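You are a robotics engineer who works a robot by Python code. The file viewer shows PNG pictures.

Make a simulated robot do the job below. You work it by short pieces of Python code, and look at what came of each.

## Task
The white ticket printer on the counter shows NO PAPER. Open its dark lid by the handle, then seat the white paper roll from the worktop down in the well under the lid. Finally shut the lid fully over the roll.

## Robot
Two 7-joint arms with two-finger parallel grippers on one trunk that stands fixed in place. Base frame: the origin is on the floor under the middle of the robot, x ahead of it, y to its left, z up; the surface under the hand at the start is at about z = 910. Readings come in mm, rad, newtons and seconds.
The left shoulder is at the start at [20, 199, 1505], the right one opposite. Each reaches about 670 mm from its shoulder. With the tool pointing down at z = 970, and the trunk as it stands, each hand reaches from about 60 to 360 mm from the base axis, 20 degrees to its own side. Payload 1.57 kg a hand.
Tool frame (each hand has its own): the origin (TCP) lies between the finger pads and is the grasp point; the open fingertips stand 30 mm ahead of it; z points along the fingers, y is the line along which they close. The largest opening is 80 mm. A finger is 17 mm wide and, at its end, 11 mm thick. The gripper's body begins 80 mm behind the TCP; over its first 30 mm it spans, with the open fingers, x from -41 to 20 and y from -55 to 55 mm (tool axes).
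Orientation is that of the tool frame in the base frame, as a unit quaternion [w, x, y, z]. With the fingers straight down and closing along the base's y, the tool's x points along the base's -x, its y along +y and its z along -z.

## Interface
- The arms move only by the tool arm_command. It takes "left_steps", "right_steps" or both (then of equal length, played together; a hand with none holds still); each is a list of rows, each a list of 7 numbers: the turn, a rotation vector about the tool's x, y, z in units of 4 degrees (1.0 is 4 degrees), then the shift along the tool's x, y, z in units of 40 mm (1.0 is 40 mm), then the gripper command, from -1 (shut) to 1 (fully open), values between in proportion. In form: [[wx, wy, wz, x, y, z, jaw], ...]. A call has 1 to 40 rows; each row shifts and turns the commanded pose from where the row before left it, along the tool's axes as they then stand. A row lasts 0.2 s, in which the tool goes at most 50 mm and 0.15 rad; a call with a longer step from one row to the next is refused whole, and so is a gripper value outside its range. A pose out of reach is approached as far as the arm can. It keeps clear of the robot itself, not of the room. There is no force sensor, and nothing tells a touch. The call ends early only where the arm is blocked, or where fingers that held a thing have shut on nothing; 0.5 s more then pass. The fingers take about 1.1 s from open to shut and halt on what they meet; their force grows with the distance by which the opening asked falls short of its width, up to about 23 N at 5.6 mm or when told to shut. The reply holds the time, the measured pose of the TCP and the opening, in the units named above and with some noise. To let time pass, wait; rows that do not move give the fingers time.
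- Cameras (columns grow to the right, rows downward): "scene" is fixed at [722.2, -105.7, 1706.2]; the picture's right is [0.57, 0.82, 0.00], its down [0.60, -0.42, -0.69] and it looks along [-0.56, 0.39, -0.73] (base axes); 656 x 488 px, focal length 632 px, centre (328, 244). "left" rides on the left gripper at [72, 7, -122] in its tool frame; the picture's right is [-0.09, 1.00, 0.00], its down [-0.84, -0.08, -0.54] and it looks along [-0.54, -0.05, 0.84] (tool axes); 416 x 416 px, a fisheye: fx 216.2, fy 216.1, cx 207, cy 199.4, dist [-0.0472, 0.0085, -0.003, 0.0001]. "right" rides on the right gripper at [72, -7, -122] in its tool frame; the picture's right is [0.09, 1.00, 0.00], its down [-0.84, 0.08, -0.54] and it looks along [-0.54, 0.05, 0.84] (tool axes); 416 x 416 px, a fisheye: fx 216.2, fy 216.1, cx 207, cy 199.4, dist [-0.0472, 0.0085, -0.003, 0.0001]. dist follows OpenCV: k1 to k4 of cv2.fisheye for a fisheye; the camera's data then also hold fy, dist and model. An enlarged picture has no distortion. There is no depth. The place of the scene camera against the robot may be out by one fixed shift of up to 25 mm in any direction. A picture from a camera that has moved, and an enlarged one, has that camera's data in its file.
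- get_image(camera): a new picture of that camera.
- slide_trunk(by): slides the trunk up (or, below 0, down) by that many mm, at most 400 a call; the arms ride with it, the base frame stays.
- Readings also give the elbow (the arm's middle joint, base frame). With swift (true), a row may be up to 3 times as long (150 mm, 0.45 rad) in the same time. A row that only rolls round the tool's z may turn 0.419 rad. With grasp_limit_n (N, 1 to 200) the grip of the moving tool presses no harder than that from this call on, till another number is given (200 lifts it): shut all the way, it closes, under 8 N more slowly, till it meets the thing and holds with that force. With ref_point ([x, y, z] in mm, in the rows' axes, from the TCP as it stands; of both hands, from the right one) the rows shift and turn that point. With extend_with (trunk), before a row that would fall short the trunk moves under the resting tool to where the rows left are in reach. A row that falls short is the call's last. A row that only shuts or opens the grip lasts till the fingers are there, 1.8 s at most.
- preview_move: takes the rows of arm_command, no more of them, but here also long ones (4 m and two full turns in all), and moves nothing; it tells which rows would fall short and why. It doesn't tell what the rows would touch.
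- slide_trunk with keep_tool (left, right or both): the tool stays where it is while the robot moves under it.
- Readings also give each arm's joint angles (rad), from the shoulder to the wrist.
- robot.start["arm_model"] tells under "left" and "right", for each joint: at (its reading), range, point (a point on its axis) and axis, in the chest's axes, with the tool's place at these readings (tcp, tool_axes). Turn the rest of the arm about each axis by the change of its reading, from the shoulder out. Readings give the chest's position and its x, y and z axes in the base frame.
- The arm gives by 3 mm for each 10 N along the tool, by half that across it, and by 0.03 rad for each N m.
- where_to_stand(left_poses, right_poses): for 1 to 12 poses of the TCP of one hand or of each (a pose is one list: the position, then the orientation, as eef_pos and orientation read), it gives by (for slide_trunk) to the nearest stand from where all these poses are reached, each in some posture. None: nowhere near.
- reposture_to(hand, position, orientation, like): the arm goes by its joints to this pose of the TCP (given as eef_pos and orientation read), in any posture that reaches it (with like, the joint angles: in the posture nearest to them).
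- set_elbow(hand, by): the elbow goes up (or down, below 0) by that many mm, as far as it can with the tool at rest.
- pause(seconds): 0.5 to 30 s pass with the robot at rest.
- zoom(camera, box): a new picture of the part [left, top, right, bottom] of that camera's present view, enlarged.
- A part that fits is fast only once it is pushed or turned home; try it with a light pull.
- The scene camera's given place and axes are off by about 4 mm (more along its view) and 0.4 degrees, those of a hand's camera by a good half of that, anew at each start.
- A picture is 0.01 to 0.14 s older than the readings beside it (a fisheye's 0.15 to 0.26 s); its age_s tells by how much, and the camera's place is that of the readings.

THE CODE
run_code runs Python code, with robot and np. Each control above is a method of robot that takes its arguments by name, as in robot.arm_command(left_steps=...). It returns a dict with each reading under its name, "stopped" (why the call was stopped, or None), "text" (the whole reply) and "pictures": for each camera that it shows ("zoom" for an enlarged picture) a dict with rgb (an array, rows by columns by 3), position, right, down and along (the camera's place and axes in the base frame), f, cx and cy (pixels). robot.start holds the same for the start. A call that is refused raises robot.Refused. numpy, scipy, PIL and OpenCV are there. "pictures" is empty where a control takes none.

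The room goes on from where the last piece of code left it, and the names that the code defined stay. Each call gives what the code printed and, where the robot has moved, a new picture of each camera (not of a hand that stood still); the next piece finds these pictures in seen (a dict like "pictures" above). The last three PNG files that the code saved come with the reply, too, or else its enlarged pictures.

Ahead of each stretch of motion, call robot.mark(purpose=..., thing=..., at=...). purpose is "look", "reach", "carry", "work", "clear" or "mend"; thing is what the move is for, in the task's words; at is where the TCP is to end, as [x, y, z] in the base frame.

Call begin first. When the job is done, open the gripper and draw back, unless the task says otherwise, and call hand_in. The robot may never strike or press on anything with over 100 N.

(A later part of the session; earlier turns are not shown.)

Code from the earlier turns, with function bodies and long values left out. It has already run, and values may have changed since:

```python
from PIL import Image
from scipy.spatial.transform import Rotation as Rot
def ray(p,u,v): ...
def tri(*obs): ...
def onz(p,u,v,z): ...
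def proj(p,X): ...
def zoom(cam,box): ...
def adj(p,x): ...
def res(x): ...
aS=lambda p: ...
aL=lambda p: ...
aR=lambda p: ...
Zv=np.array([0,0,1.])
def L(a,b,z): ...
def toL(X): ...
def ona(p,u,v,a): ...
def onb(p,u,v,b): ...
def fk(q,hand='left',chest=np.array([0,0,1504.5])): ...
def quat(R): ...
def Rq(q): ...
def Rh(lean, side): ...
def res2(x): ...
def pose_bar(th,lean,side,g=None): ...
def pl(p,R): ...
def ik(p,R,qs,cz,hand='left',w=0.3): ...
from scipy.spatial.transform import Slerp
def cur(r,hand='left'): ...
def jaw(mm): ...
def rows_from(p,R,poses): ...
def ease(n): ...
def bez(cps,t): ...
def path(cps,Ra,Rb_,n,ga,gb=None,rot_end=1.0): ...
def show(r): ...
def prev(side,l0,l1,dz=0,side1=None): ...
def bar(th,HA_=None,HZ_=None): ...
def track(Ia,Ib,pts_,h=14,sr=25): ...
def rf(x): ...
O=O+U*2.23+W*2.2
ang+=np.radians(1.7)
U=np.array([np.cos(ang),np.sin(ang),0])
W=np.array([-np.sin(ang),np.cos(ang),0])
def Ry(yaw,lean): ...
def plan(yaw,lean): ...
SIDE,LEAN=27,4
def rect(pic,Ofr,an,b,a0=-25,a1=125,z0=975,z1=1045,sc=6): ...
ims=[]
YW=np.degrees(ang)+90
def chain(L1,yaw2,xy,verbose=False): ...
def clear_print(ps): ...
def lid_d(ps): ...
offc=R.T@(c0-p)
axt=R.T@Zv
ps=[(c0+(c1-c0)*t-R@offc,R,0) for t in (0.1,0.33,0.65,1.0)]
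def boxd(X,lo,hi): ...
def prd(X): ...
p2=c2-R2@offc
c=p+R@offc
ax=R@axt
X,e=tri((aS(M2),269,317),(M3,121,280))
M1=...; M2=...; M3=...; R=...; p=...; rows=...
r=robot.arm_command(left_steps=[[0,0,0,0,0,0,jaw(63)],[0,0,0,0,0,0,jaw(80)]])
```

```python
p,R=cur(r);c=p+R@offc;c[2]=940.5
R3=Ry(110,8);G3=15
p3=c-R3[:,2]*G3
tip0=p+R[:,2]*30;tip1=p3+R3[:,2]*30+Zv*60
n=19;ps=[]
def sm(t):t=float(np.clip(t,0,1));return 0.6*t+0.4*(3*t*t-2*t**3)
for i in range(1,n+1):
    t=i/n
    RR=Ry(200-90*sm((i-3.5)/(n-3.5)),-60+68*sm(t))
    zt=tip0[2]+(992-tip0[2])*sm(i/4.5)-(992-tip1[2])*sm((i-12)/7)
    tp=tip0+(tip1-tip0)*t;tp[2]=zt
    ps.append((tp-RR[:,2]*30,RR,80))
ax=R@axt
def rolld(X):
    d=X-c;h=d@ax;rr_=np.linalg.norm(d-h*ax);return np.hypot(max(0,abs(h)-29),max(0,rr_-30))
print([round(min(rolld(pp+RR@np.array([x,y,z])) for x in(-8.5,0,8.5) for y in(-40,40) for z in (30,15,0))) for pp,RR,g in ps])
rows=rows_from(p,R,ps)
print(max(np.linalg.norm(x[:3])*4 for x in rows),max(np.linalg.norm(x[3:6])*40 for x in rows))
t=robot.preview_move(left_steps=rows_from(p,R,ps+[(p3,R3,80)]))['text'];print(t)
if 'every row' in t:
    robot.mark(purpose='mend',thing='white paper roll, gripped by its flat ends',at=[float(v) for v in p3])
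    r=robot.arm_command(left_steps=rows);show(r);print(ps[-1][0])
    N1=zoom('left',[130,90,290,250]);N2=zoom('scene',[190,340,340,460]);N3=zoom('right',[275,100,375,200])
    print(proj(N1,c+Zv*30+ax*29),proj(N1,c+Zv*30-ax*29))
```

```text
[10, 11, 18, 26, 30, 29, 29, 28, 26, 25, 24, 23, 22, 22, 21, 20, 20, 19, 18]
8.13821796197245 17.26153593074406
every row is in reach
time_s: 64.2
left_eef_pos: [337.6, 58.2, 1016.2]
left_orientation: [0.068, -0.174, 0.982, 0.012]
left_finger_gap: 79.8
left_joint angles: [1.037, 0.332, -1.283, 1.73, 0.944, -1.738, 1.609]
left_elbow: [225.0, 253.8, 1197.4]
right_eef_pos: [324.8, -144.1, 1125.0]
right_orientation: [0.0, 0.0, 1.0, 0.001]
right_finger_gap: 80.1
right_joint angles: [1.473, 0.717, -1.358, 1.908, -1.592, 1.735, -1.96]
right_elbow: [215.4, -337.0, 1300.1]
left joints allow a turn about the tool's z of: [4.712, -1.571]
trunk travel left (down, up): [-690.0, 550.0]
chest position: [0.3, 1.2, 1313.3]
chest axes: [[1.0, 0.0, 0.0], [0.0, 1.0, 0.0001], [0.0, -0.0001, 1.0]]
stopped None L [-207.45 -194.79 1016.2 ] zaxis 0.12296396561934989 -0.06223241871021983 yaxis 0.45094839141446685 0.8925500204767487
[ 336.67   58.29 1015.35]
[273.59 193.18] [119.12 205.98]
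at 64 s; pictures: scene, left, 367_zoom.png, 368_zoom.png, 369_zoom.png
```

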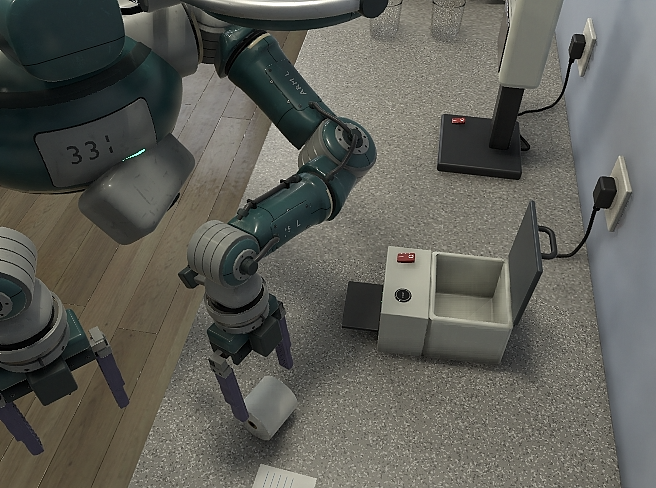

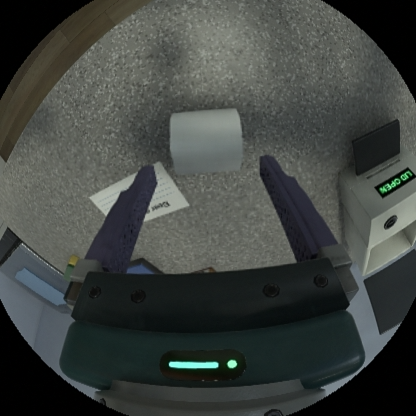

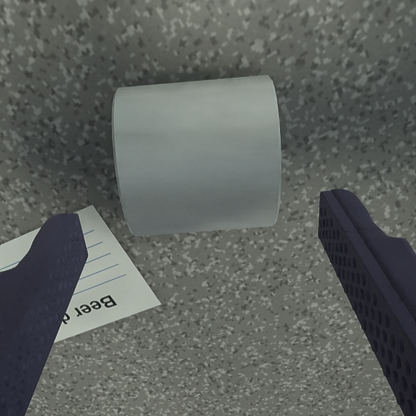

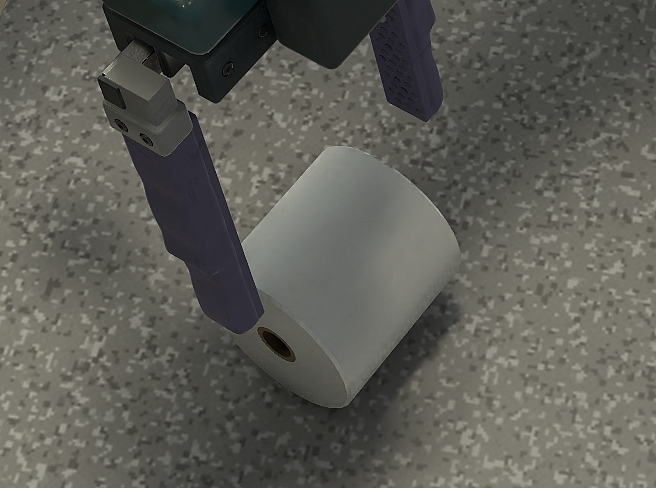

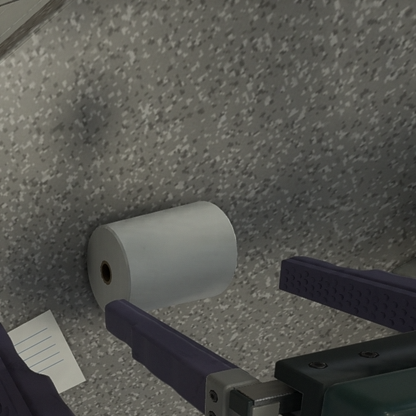

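```python
p,R=cur(r);print(onz(N1,197,155,940.5),c)
r=robot.arm_command(left_steps=rows_from(p,R,path([p,p3],R,R3,5,80))+[[0,0,0,0,0,0,-1]],grasp_limit_n=18);show(r);print(p3)
p,R=cur(r);p_pick=p.copy()
if 53<r['left_finger_gap']<62:
    off=R.T@(c-p);off[1]=0
    Rw=Ry(YW,8)
    pw=L(55.5,-1,948)-Rw@off;over=pw+Zv*98
    ps=path([p,p+Zv*135,over-W*150-U*120+Zv*42,over+Zv*35,over],R,Rw,18,0)
    ok=all((toL(pp+RR@off)[2]-30>1024) for pp,RR,g in ps if -110<toL(pp+RR@off)[1]<-15)
    t=robot.preview_move(left_steps=rows_from(p,R,ps+[(pw,Rw,0)]))['text'];print(t,ok)
    if 'every row' in t and ok:
        robot.mark(purpose='carry',thing='white paper roll',at=[float(v) for v in pw])
        r=robot.arm_command(left_steps=rows_from(p,R,ps));show(r);print(toL(over))
        F1=zoom('left',[120,70,300,250]);F2=zoom('scene',[380,170,580,370])
```

```text
[334.77  58.74 940.5 ] [338.63  59.01 940.5 ]
time_s: 66.8
left_eef_pos: [336.9, 58.0, 955.6]
left_orientation: [0.067, -0.174, 0.982, 0.011]
left_finger_gap: 60.0
left_joint angles: [0.946, 0.309, -1.377, 1.59, 0.843, -1.564, 1.576]
left_elbow: [215.6, 245.9, 1180.0]
right_eef_pos: [324.8, -144.2, 1124.9]
right_orientation: [0.0, 0.0, 1.0, 0.001]
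right_finger_gap: 80.1
right_joint angles: [1.473, 0.717, -1.358, 1.908, -1.592, 1.735, -1.96]
right_elbow: [215.4, -337.0, 1300.1]
left joints allow a turn about the tool's z of: [4.887, -2.269]
trunk travel left (down, up): [-690.0, 550.0]
chest position: [-0.5, -0.3, 1313.7]
chest axes: [[1.0, 0.0, 0.0001], [0.0, 1.0, 0.0], [-0.0001, 0.0, 1.0]]
stopped None L [-208.08 -194.42  955.6 ] zaxis 0.1201888960191182 -0.06264236201331637 yaxis 0.45104589737127626 0.8924991108590278
[336.67  58.29 955.35]
every row is in reach True
time_s: 70.9
left_eef_pos: [373.9, 379.9, 1061.9]
left_orientation: [0.066, -0.397, 0.915, 0.027]
left_finger_gap: 60.0
left_joint angles: [1.056, 1.117, -1.04, 1.506, 1.218, -1.553, 1.141]
left_elbow: [136.3, 403.8, 1264.8]
right_eef_pos: [324.7, -144.2, 1125.0]
right_orientation: [0.0, 0.0, 1.0, 0.001]
right_finger_gap: 80.1
right_joint angles: [1.47, 0.717, -1.36, 1.908, -1.595, 1.731, -1.96]
right_elbow: [217.1, -338.7, 1297.8]
left joints allow a turn about the tool's z of: [4.189, -1.92]
trunk travel left (down, up): [-690.0, 550.0]
chest position: [-1.4, 0.6, 1315.9]
chest axes: [[1.0, 0.0, -0.0001], [0.0, 1.0, -0.0001], [0.0001, 0.0001, 1.0]]
stopped None L [  52.24   -1.49 1061.9 ] zaxis 0.14223004589058033 -0.002969185394538875 yaxis 3.785038483810766e-05 0.999995516529448
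[  53.47   -1.   1061.09]
at 71 s; pictures: scene, left, 374_zoom.png, 375_zoom.png
```

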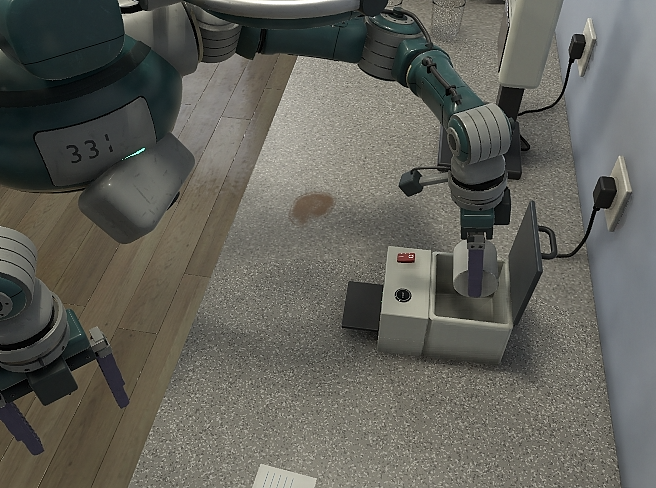

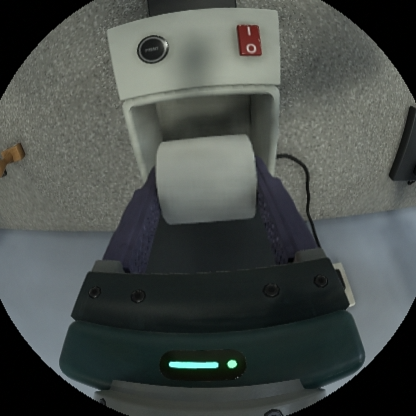

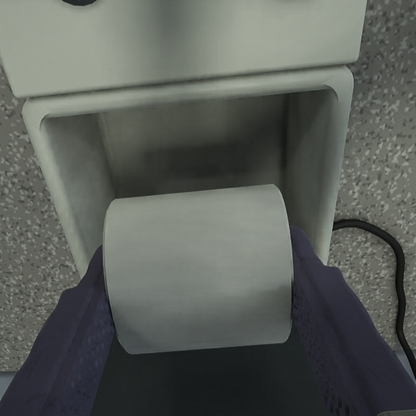

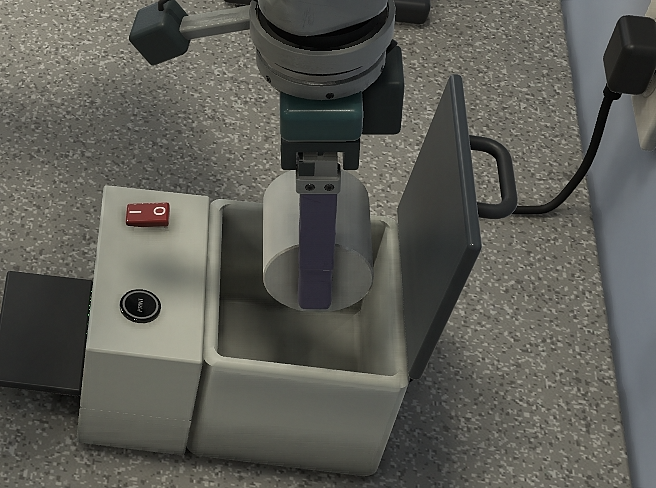

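```python
p,R=cur(r)
pw=L(53,-1.3,963.)
ps=[(p+(pw-p)*t,R,0) for t in (0.1,0.28,0.48,0.67,0.82,0.92,0.97,1.0)]
r=robot.arm_command(left_steps=rows_from(p,R,ps));show(r)
F3=zoom('left',[120,70,300,250]);F4=zoom('scene',[400,210,560,370]);H3=zoom('scene',[490,190,590,290])
```

```text
time_s: 72.8
left_eef_pos: [373.6, 383.8, 962.8]
left_orientation: [0.066, -0.397, 0.915, 0.027]
left_finger_gap: 60.0
left_joint angles: [0.862, 1.009, -1.091, 1.309, 1.127, -1.276, 1.1]
left_elbow: [138.9, 388.3, 1230.2]
right_eef_pos: [324.7, -144.2, 1125.0]
right_orientation: [0.0, 0.0, 1.0, 0.001]
right_finger_gap: 80.1
right_joint angles: [1.47, 0.717, -1.36, 1.908, -1.595, 1.731, -1.96]
right_elbow: [217.1, -338.7, 1297.8]
left joints allow a turn about the tool's z of: [4.189, -1.92]
trunk travel left (down, up): [-690.0, 550.0]
chest position: [-1.4, 0.7, 1316.0]
chest axes: [[1.0, 0.0, -0.0001], [0.0, 1.0, 0.0], [0.0001, 0.0, 1.0]]
stopped None L [ 54.88   1.39 962.8 ] zaxis 0.14223004589058033 -0.002969185394538875 yaxis 3.785038483810766e-05 0.999995516529448
at 73 s; pictures: scene, left, 378_zoom.png, 379_zoom.png, 380_zoom.png
```

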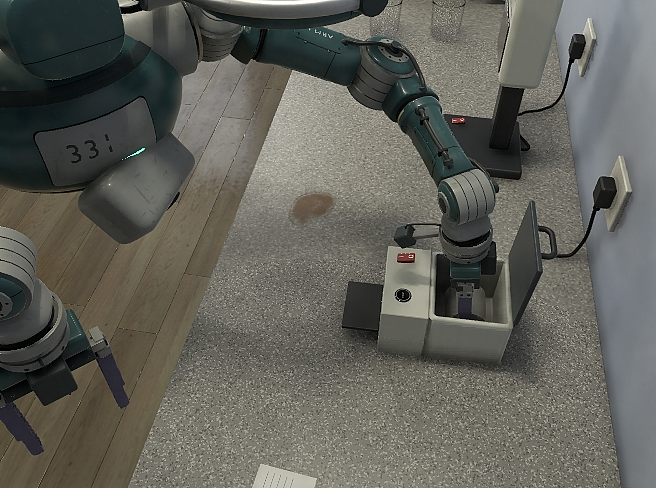

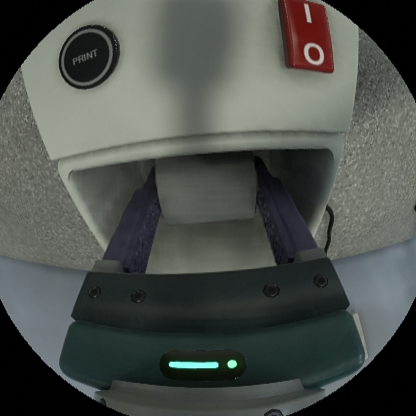

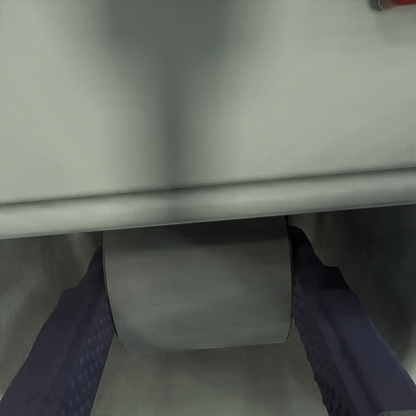

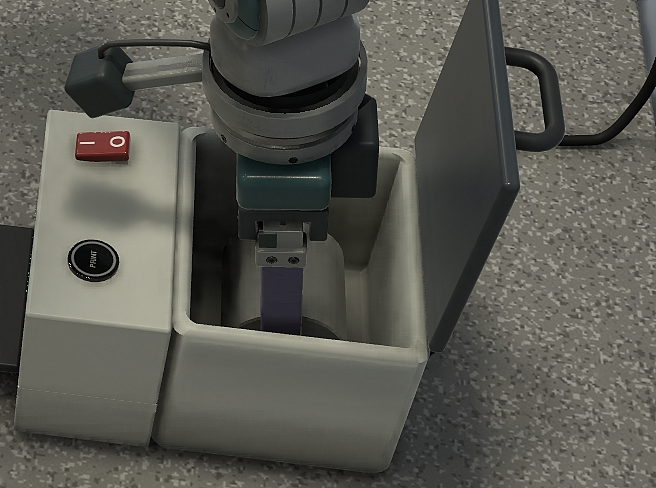

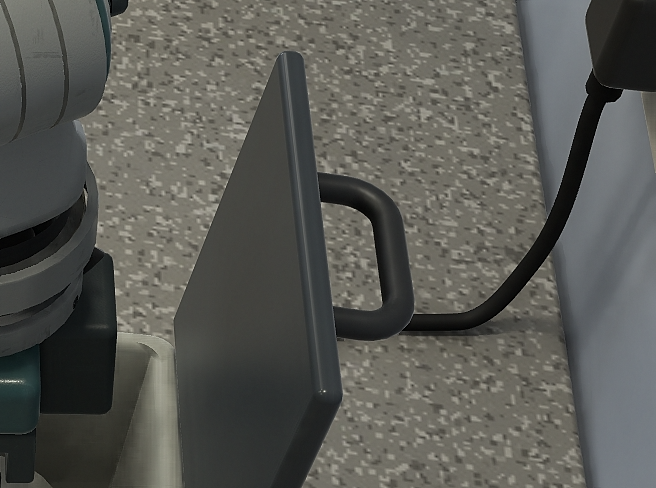

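```python
p,R=cur(r)
bs=onb(aS(H3),390,260,0);print('bar',bs,'edge',onb(aS(H3),342,396,-62.5),onb(aS(H3),303,56,62.5))
G=19.;Rc=Rh(3,SIDE)
pc=L(bs[0]+2.0,-1.5,1106)-Rc[:,2]*G;prec=pc-Rc[:,2]*48
pd=p-Zv*2
r=robot.arm_command(left_steps=rows_from(p,R,[(pd,R,0)]));print(toL(cur(r)[0]),r['chest axes'])
p,R=cur(r)
up1=p+Zv*88-U*6
ps1=[(p+(up1-p)*t,R,68) for t in (0.0,0.1,0.32,0.64,1.0)]
n=16;sl=Slerp([0,1],Rot.from_matrix([R,Rc]));ps2=[]
for i in range(1,n+1):
    t=i/n;tt=1-(1-t)**1.35
    pp=bez([up1,up1+Zv*115,prec+Zv*26-U*55+W*5,prec+Zv*1.5],tt)
    ps2.append((pp,sl(min(1,i/14)).as_matrix(),68+(16-68)*min(1,t/0.6)))
print(lid_d(ps2))
t=robot.preview_move(left_steps=rows_from(p,R,ps1+ps2+[(pc,Rc,16)]))['text'];print(t)
if 'every row' in t and lid_d(ps2).min()>11:
    robot.mark(purpose='clear',thing='white paper roll',at=[float(v) for v in up1])
    r=robot.arm_command(left_steps=[[0,0,0,0,0,0,jaw(68)]]+rows_from(p,R,ps1));print(toL(cur(r)[0]),toL(up1),r['left_finger_gap'],r['stopped'])
    if r['stopped'] is None:
        robot.mark(purpose='reach',thing='handle of the dark lid',at=[float(v) for v in pc])
        p,R=cur(r)
        r=robot.arm_command(left_steps=rows_from(p,R,ps2));show(r);print(toL(prec))
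H1=zoom('left',[150,90,250,190]);H2=zoom('scene',[360,170,600,380]);H3=zoom('scene',[490,190,590,290])
```

```text
bar [ 144.34   -0.   1106.16] edge [ 123.16  -62.5  1118.58] [ 123.43   62.5  1120.39]
[ 54.95   1.32 962.7 ] [[1.0, 0.0, 0.0001], [0.0, 1.0, 0.0002], [-0.0001, -0.0002, 1.0]]
[48.96 42.   34.66 27.14 19.65 15.32 17.91 19.39 20.93 22.9  24.15 27.1  23.34 18.71 16.07 14.42]
every row is in reach
[  48.6     1.67 1047.9 ] [  48.95    1.32 1050.7 ] 67.5 None
time_s: 79.0
left_eef_pos: [415.8, 464.7, 1167.7]
left_orientation: [0.225, 0.363, 0.902, -0.063]
left_finger_gap: 16.4
left_joint angles: [1.45, 1.011, -0.869, 0.562, 1.454, -1.628, -1.241]
left_elbow: [163.6, 390.3, 1316.0]
right_eef_pos: [324.8, -144.2, 1125.0]
right_orientation: [0.0, 0.0, 1.0, 0.001]
right_finger_gap: 80.1
right_joint angles: [1.47, 0.717, -1.36, 1.908, -1.595, 1.733, -1.96]
right_elbow: [217.1, -338.7, 1297.8]
left joints allow a turn about the tool's z of: [1.745, -4.189]
trunk travel left (down, up): [-690.0, 550.0]
chest position: [-1.3, 0.7, 1315.9]
chest axes: [[1.0, 0.0, 0.0], [0.0, 1.0, 0.0], [0.0, 0.0, 1.0]]
stopped None L [ 142.79   25.86 1167.7 ] zaxis 0.043834284459309446 -0.45225983230387806 yaxis 0.9987636149832922 -0.001089569005129492
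[ 143.22   28.92 1165.62]
at 79 s; pictures: scene, left, 386_zoom.png, 387_zoom.png, 388_zoom.png
```

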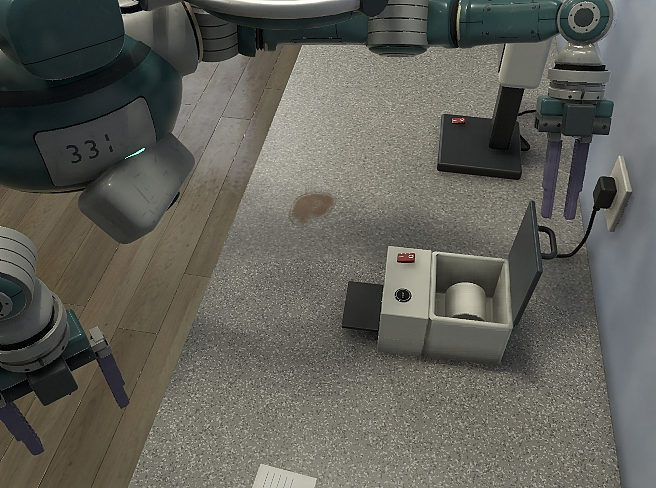

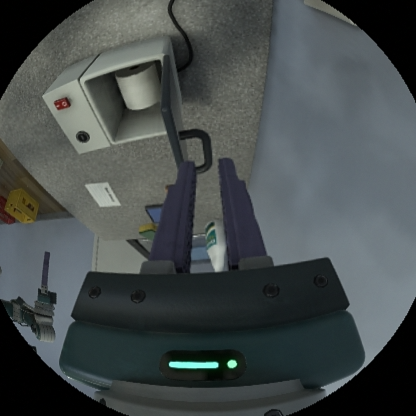

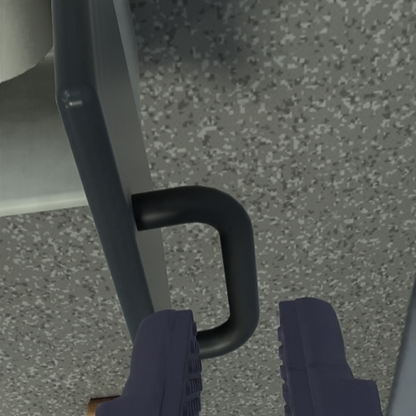

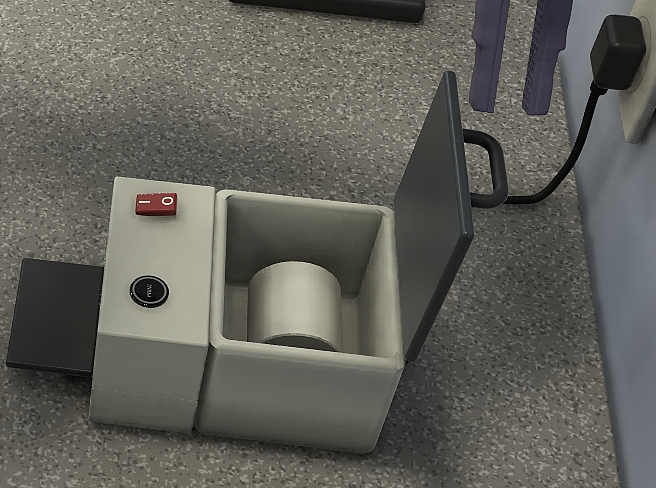

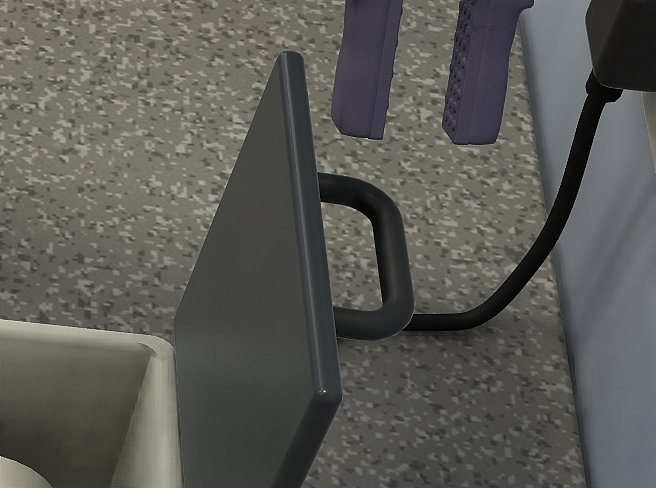

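```python
p,R=cur(r)
tip=toL(p+R@np.array([-8.5,0,30]));sc=(onb(aS(H3),383,139,tip[1])+onb(aS(H3),455,143,tip[1]))/2
tipc=toL(p+R@np.array([8.5,0,30]));hc=(onb(H1,194,310,tipc[1])+onb(H1,279,302,tipc[1]))/2
hb=toL(onz(H1,240,272,1105))
a1=bs[0]+tip[0]-sc[0];a2=hb[0]+tipc[0]-hc[0];print(tip,sc,a1,a2,hb)
ab=(a1+a2)/2
zc=Rc[:,2];pc=L(ab+1.4,-1.5,1106)-zc*G
ps=[(pc-zc*44,Rc,16),(pc-zc*36,Rc,16),(pc-zc*26,Rc,16),(pc-zc*15,Rc,16),(pc-zc*5,Rc,16),(pc-U*1.0,Rc,16)]
rows=rows_from(p,R,ps)+[[0,0,0,0,0,0,-1]]
t=robot.preview_move(left_steps=rows)['text'];print(t)
if 'every row' in t and abs(a1-a2)<2:
    robot.mark(purpose='reach',thing='handle of the dark lid',at=[float(v) for v in pc])
    r=robot.arm_command(left_steps=rows,grasp_limit_n=10);show(r);print(toL(pc))
    H1=zoom('left',[150,110,250,210]);H4=zoom('scene',[360,170,600,380]);H3=zoom('scene',[490,190,590,290])
```

```text
[ 143.9     4.71 1144.81] [ 142.2     4.71 1145.64] 146.04621541148913 146.11127895219087 [ 144.86   -4.3  1105.  ]
every row is in reach
time_s: 81.7
left_eef_pos: [431.2, 454.0, 1123.8]
left_orientation: [0.224, 0.36, 0.903, -0.062]
left_finger_gap: 7.9
left_joint angles: [1.339, 0.944, -0.846, 0.499, 1.468, -1.51, -1.274]
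left_elbow: [174.1, 380.1, 1295.7]
right_eef_pos: [324.8, -144.2, 1125.0]
right_orientation: [0.0, 0.0, 1.0, 0.001]
right_finger_gap: 80.1
right_joint angles: [1.47, 0.717, -1.36, 1.908, -1.595, 1.733, -1.96]
right_elbow: [217.1, -338.7, 1297.8]
left joints allow a turn about the tool's z of: [1.745, -4.189]
trunk travel left (down, up): [-690.0, 550.0]
chest position: [-1.3, 0.7, 1315.9]
chest axes: [[1.0, 0.0, -0.0001], [0.0, 1.0, -0.0001], [0.0001, 0.0001, 1.0]]
stopped None L [ 145.5    7.3 1123.8] zaxis 0.046439754833583854 -0.4499311323402434 yaxis 0.9987674315775221 0.005254552944176187
[ 146.59    7.13 1122.91]
at 82 s; pictures: scene, left, 392_zoom.png, 393_zoom.png, 394_zoom.png
```

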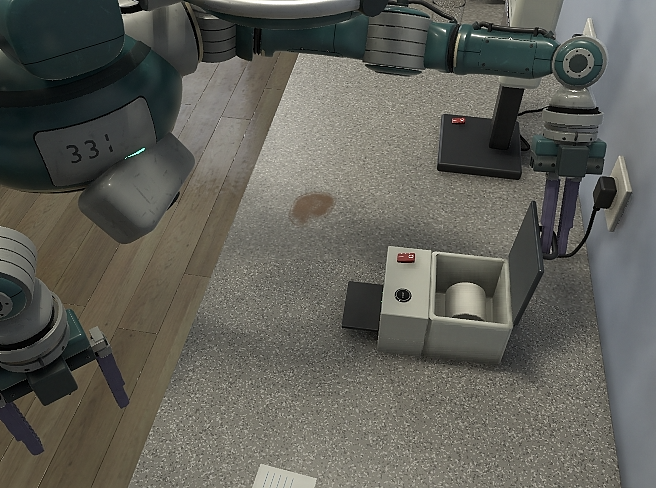

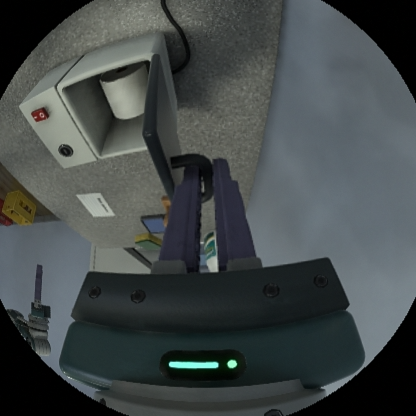

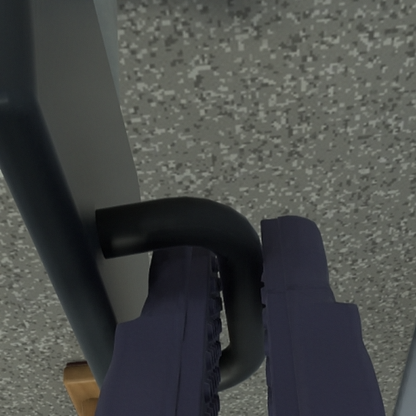

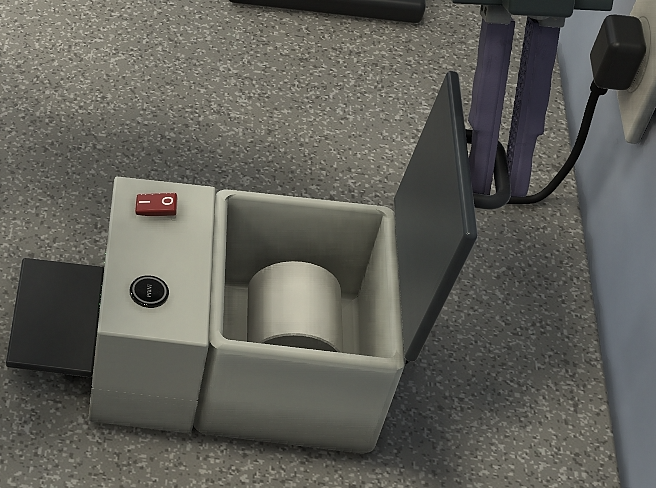

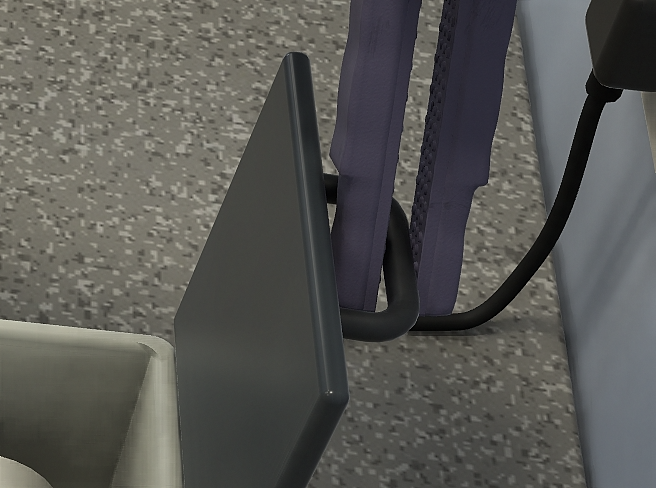

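```python
p,R=cur(r);gp=p+R[:,2]*G;th0=93.6
d0=gp-bar(th0);d1=L(12.8,-1.2,1032.5)-bar(0)
ps=[]
for th in (91,87,81,74,67,60,53,46,39,32,25,19,13,8,4,1.5,0,-0.8):
    f=min(1,(th0-th)/th0);RR=Slerp([0,1],Rot.from_matrix([R,Rh(7,SIDE)]))(min(1,f*3)).as_matrix()
    ps.append((bar(th)+d0*(1-f)+d1*f-RR[:,2]*G,RR,0))
rows=rows_from(p,R,ps)
t=robot.preview_move(left_steps=rows)['text'];print(t)
if 'every row' in t:
    robot.mark(purpose='work',thing='dark lid, shut over the roll',at=[float(v) for v in ps[-1][0]])
    r=robot.arm_command(left_steps=rows);show(r);print(toL(ps[-1][0]))
    J3=zoom('right',[385,135,416,200]);J2c=zoom('scene',[360,210,560,370])
    im2=np.clip(rect(aS(J2c),O,ang,-63.5,z0=985,z1=1025).astype(float)*1.5,0,255).astype(np.uint8);im2[(1025-1010)*6,::6]=(255,0,0);im2[(1025-1003)*6,::6]=(0,255,0)
    Image.fromarray(np.vstack([ims[0],im2])).save('cmp.png');Image.fromarray(J3['rgb']).save('disp.png');Image.fromarray(J2c['rgb']).save('j2b.png')
```

```text
every row is in reach
time_s: 85.6
left_eef_pos: [339.3, 357.1, 1047.2]
left_orientation: [0.241, 0.371, 0.896, -0.028]
left_finger_gap: 7.7
left_joint angles: [0.602, 1.567, -0.944, 1.836, 1.625, -0.766, -0.585]
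left_elbow: [44.5, 439.2, 1304.7]
right_eef_pos: [325.1, -143.7, 1125.1]
right_orientation: [0.0, 0.0, 1.0, 0.001]
right_finger_gap: 80.1
right_joint angles: [1.47, 0.717, -1.36, 1.908, -1.595, 1.733, -1.96]
right_elbow: [217.1, -338.7, 1297.8]
left joints allow a turn about the tool's z of: [2.443, -3.491]
trunk travel left (down, up): [-690.0, 550.0]
chest position: [-1.1, 1.1, 1315.9]
chest axes: [[1.0, 0.0, 0.0004], [0.0, 1.0, 0.0007], [-0.0004, -0.0007, 1.0]]
stopped None L [  11.95    8.2  1047.2 ] zaxis 0.11376254524916161 -0.4569449275559233 yaxis 0.9916778902777054 -0.0016444619020570704
[  10.35    7.43 1047.91]
at 86 s; pictures: scene, left, cmp.png, disp.png, j2b.png
```

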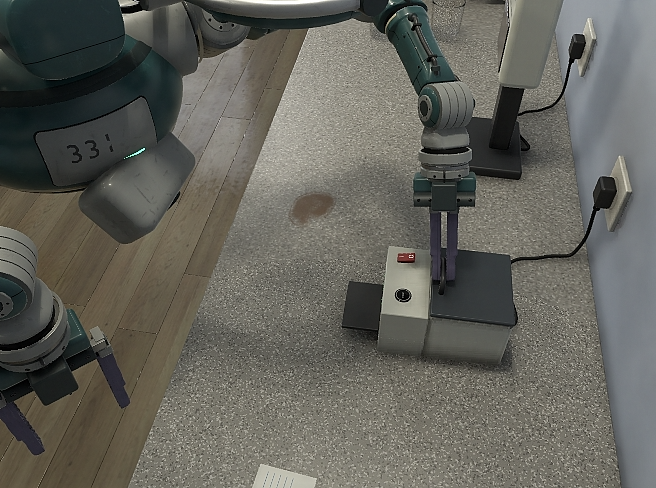

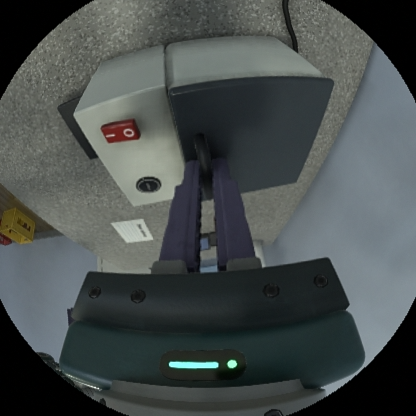

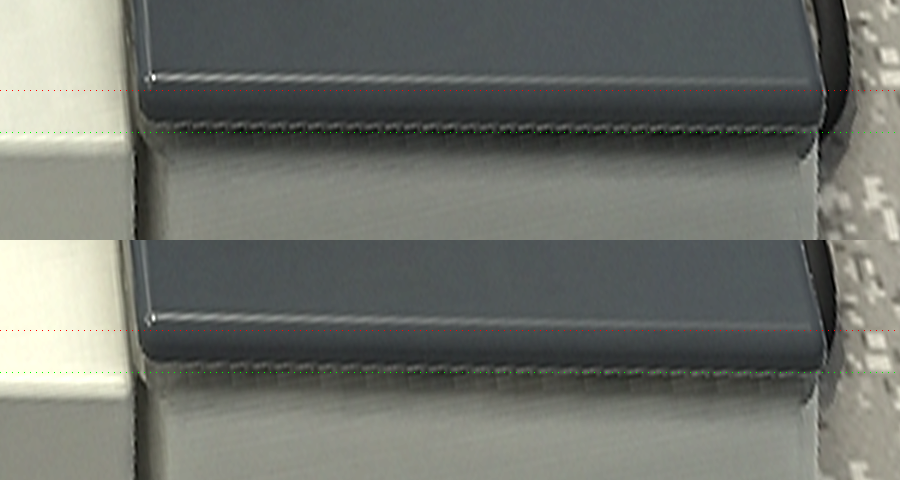

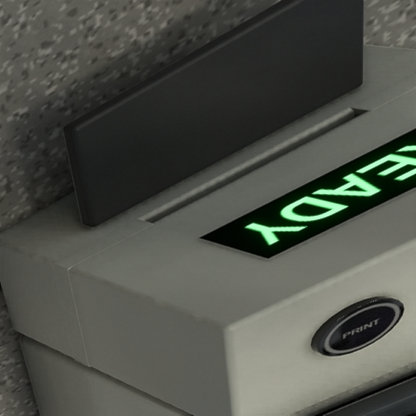

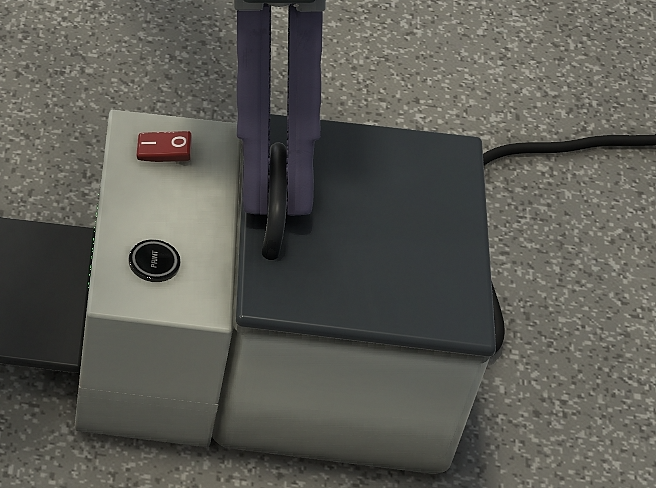

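```python
p,R=cur(r);zc=R[:,2]
end=p-zc*115-U*25
ps=path([p,p-zc*60,end],R,R,7,26)
ps=[(a,b,26 if i<2 else min(80,26+(i-1)*14)) for i,(a,b,c) in enumerate(ps)]
rows=[[0,0,0,0,0,0,jaw(26)]]+rows_from(p,R,ps)
t=robot.preview_move(left_steps=rows)['text'];print(t)
if 'every row' in t:
    robot.mark(purpose='clear',thing='handle of the dark lid',at=[float(v) for v in end])
    r=robot.arm_command(left_steps=rows);show(r)
    J3=zoom('right',[385,135,416,200]);J2c=zoom('scene',[360,210,560,370])
    im2=np.clip(rect(aS(J2c),O,ang,-63.5,z0=985,z1=1025).astype(float)*1.5,0,255).astype(np.uint8);im2[(1025-1010)*6,::6]=(255,0,0);im2[(1025-1003)*6,::6]=(0,255,0)
    Image.fromarray(np.vstack([ims[0],im2])).save('cmp.png');Image.fromarray(J3['rgb']).save('disp.png');Image.fromarray(J2c['rgb']).save('j2b.png')
```

```text
every row is in reach
time_s: 88.0
left_eef_pos: [273.9, 364.8, 1148.4]
left_orientation: [0.241, 0.37, 0.897, -0.03]
left_finger_gap: 79.8
left_joint angles: [0.902, 1.981, -1.026, 2.11, 1.939, -0.92, -0.681]
left_elbow: [-28.7, 425.9, 1375.7]
right_eef_pos: [324.7, -144.2, 1124.9]
right_orientation: [0.0, 0.0, 1.0, 0.001]
right_finger_gap: 80.1
right_joint angles: [1.47, 0.717, -1.358, 1.908, -1.593, 1.733, -1.96]
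right_elbow: [216.5, -338.8, 1299.7]
left joints allow a turn about the tool's z of: [2.269, 0.0]
trunk travel left (down, up): [-690.0, 550.0]
chest position: [1.2, 0.4, 1315.6]
chest axes: [[1.0, 0.0, -0.0001], [0.0, 1.0, 0.0], [0.0001, 0.0, 1.0]]
stopped None L [ -27.11   61.21 1148.4 ] zaxis 0.11067876463532925 -0.4578834548099855 yaxis 0.9922247468349333 7.302752472822608e-05
at 88 s; pictures: scene, left, cmp.png, disp.png, j2b.png
```

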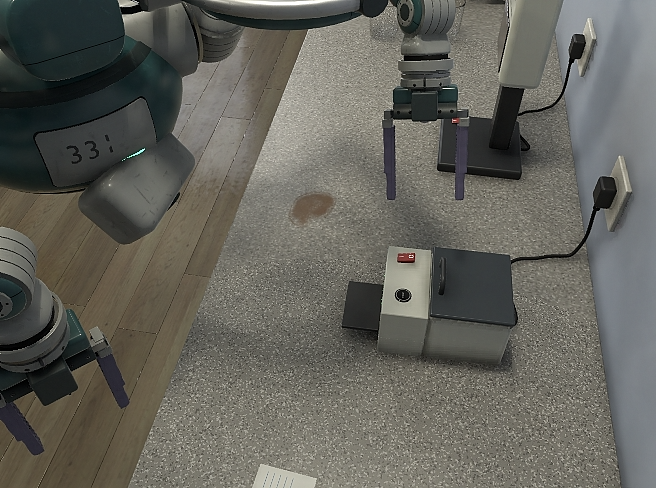

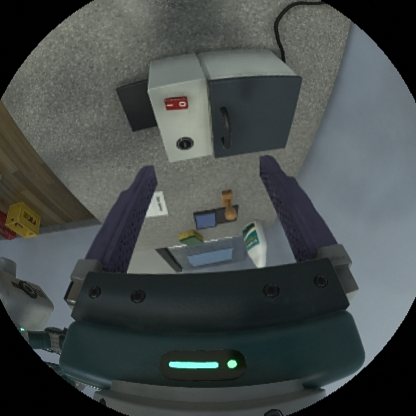

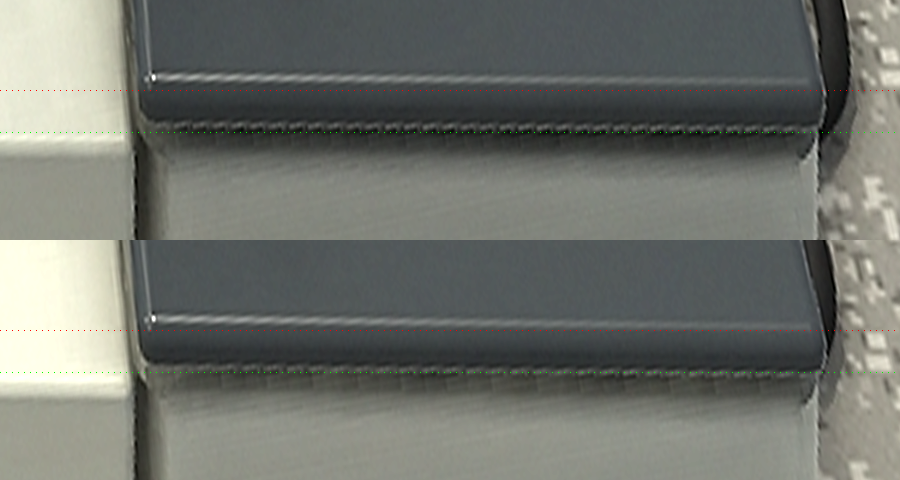

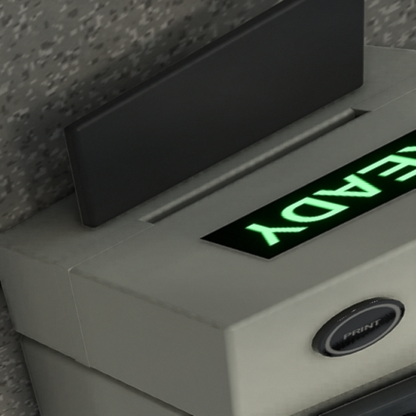

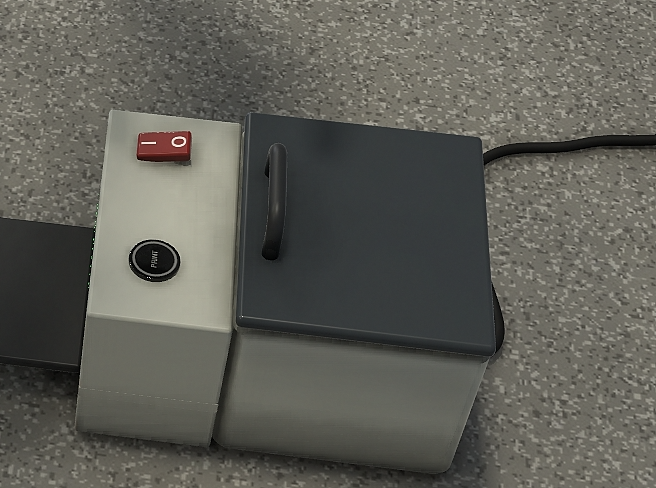

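Request:
hand_in()

```text
Handed in.
```

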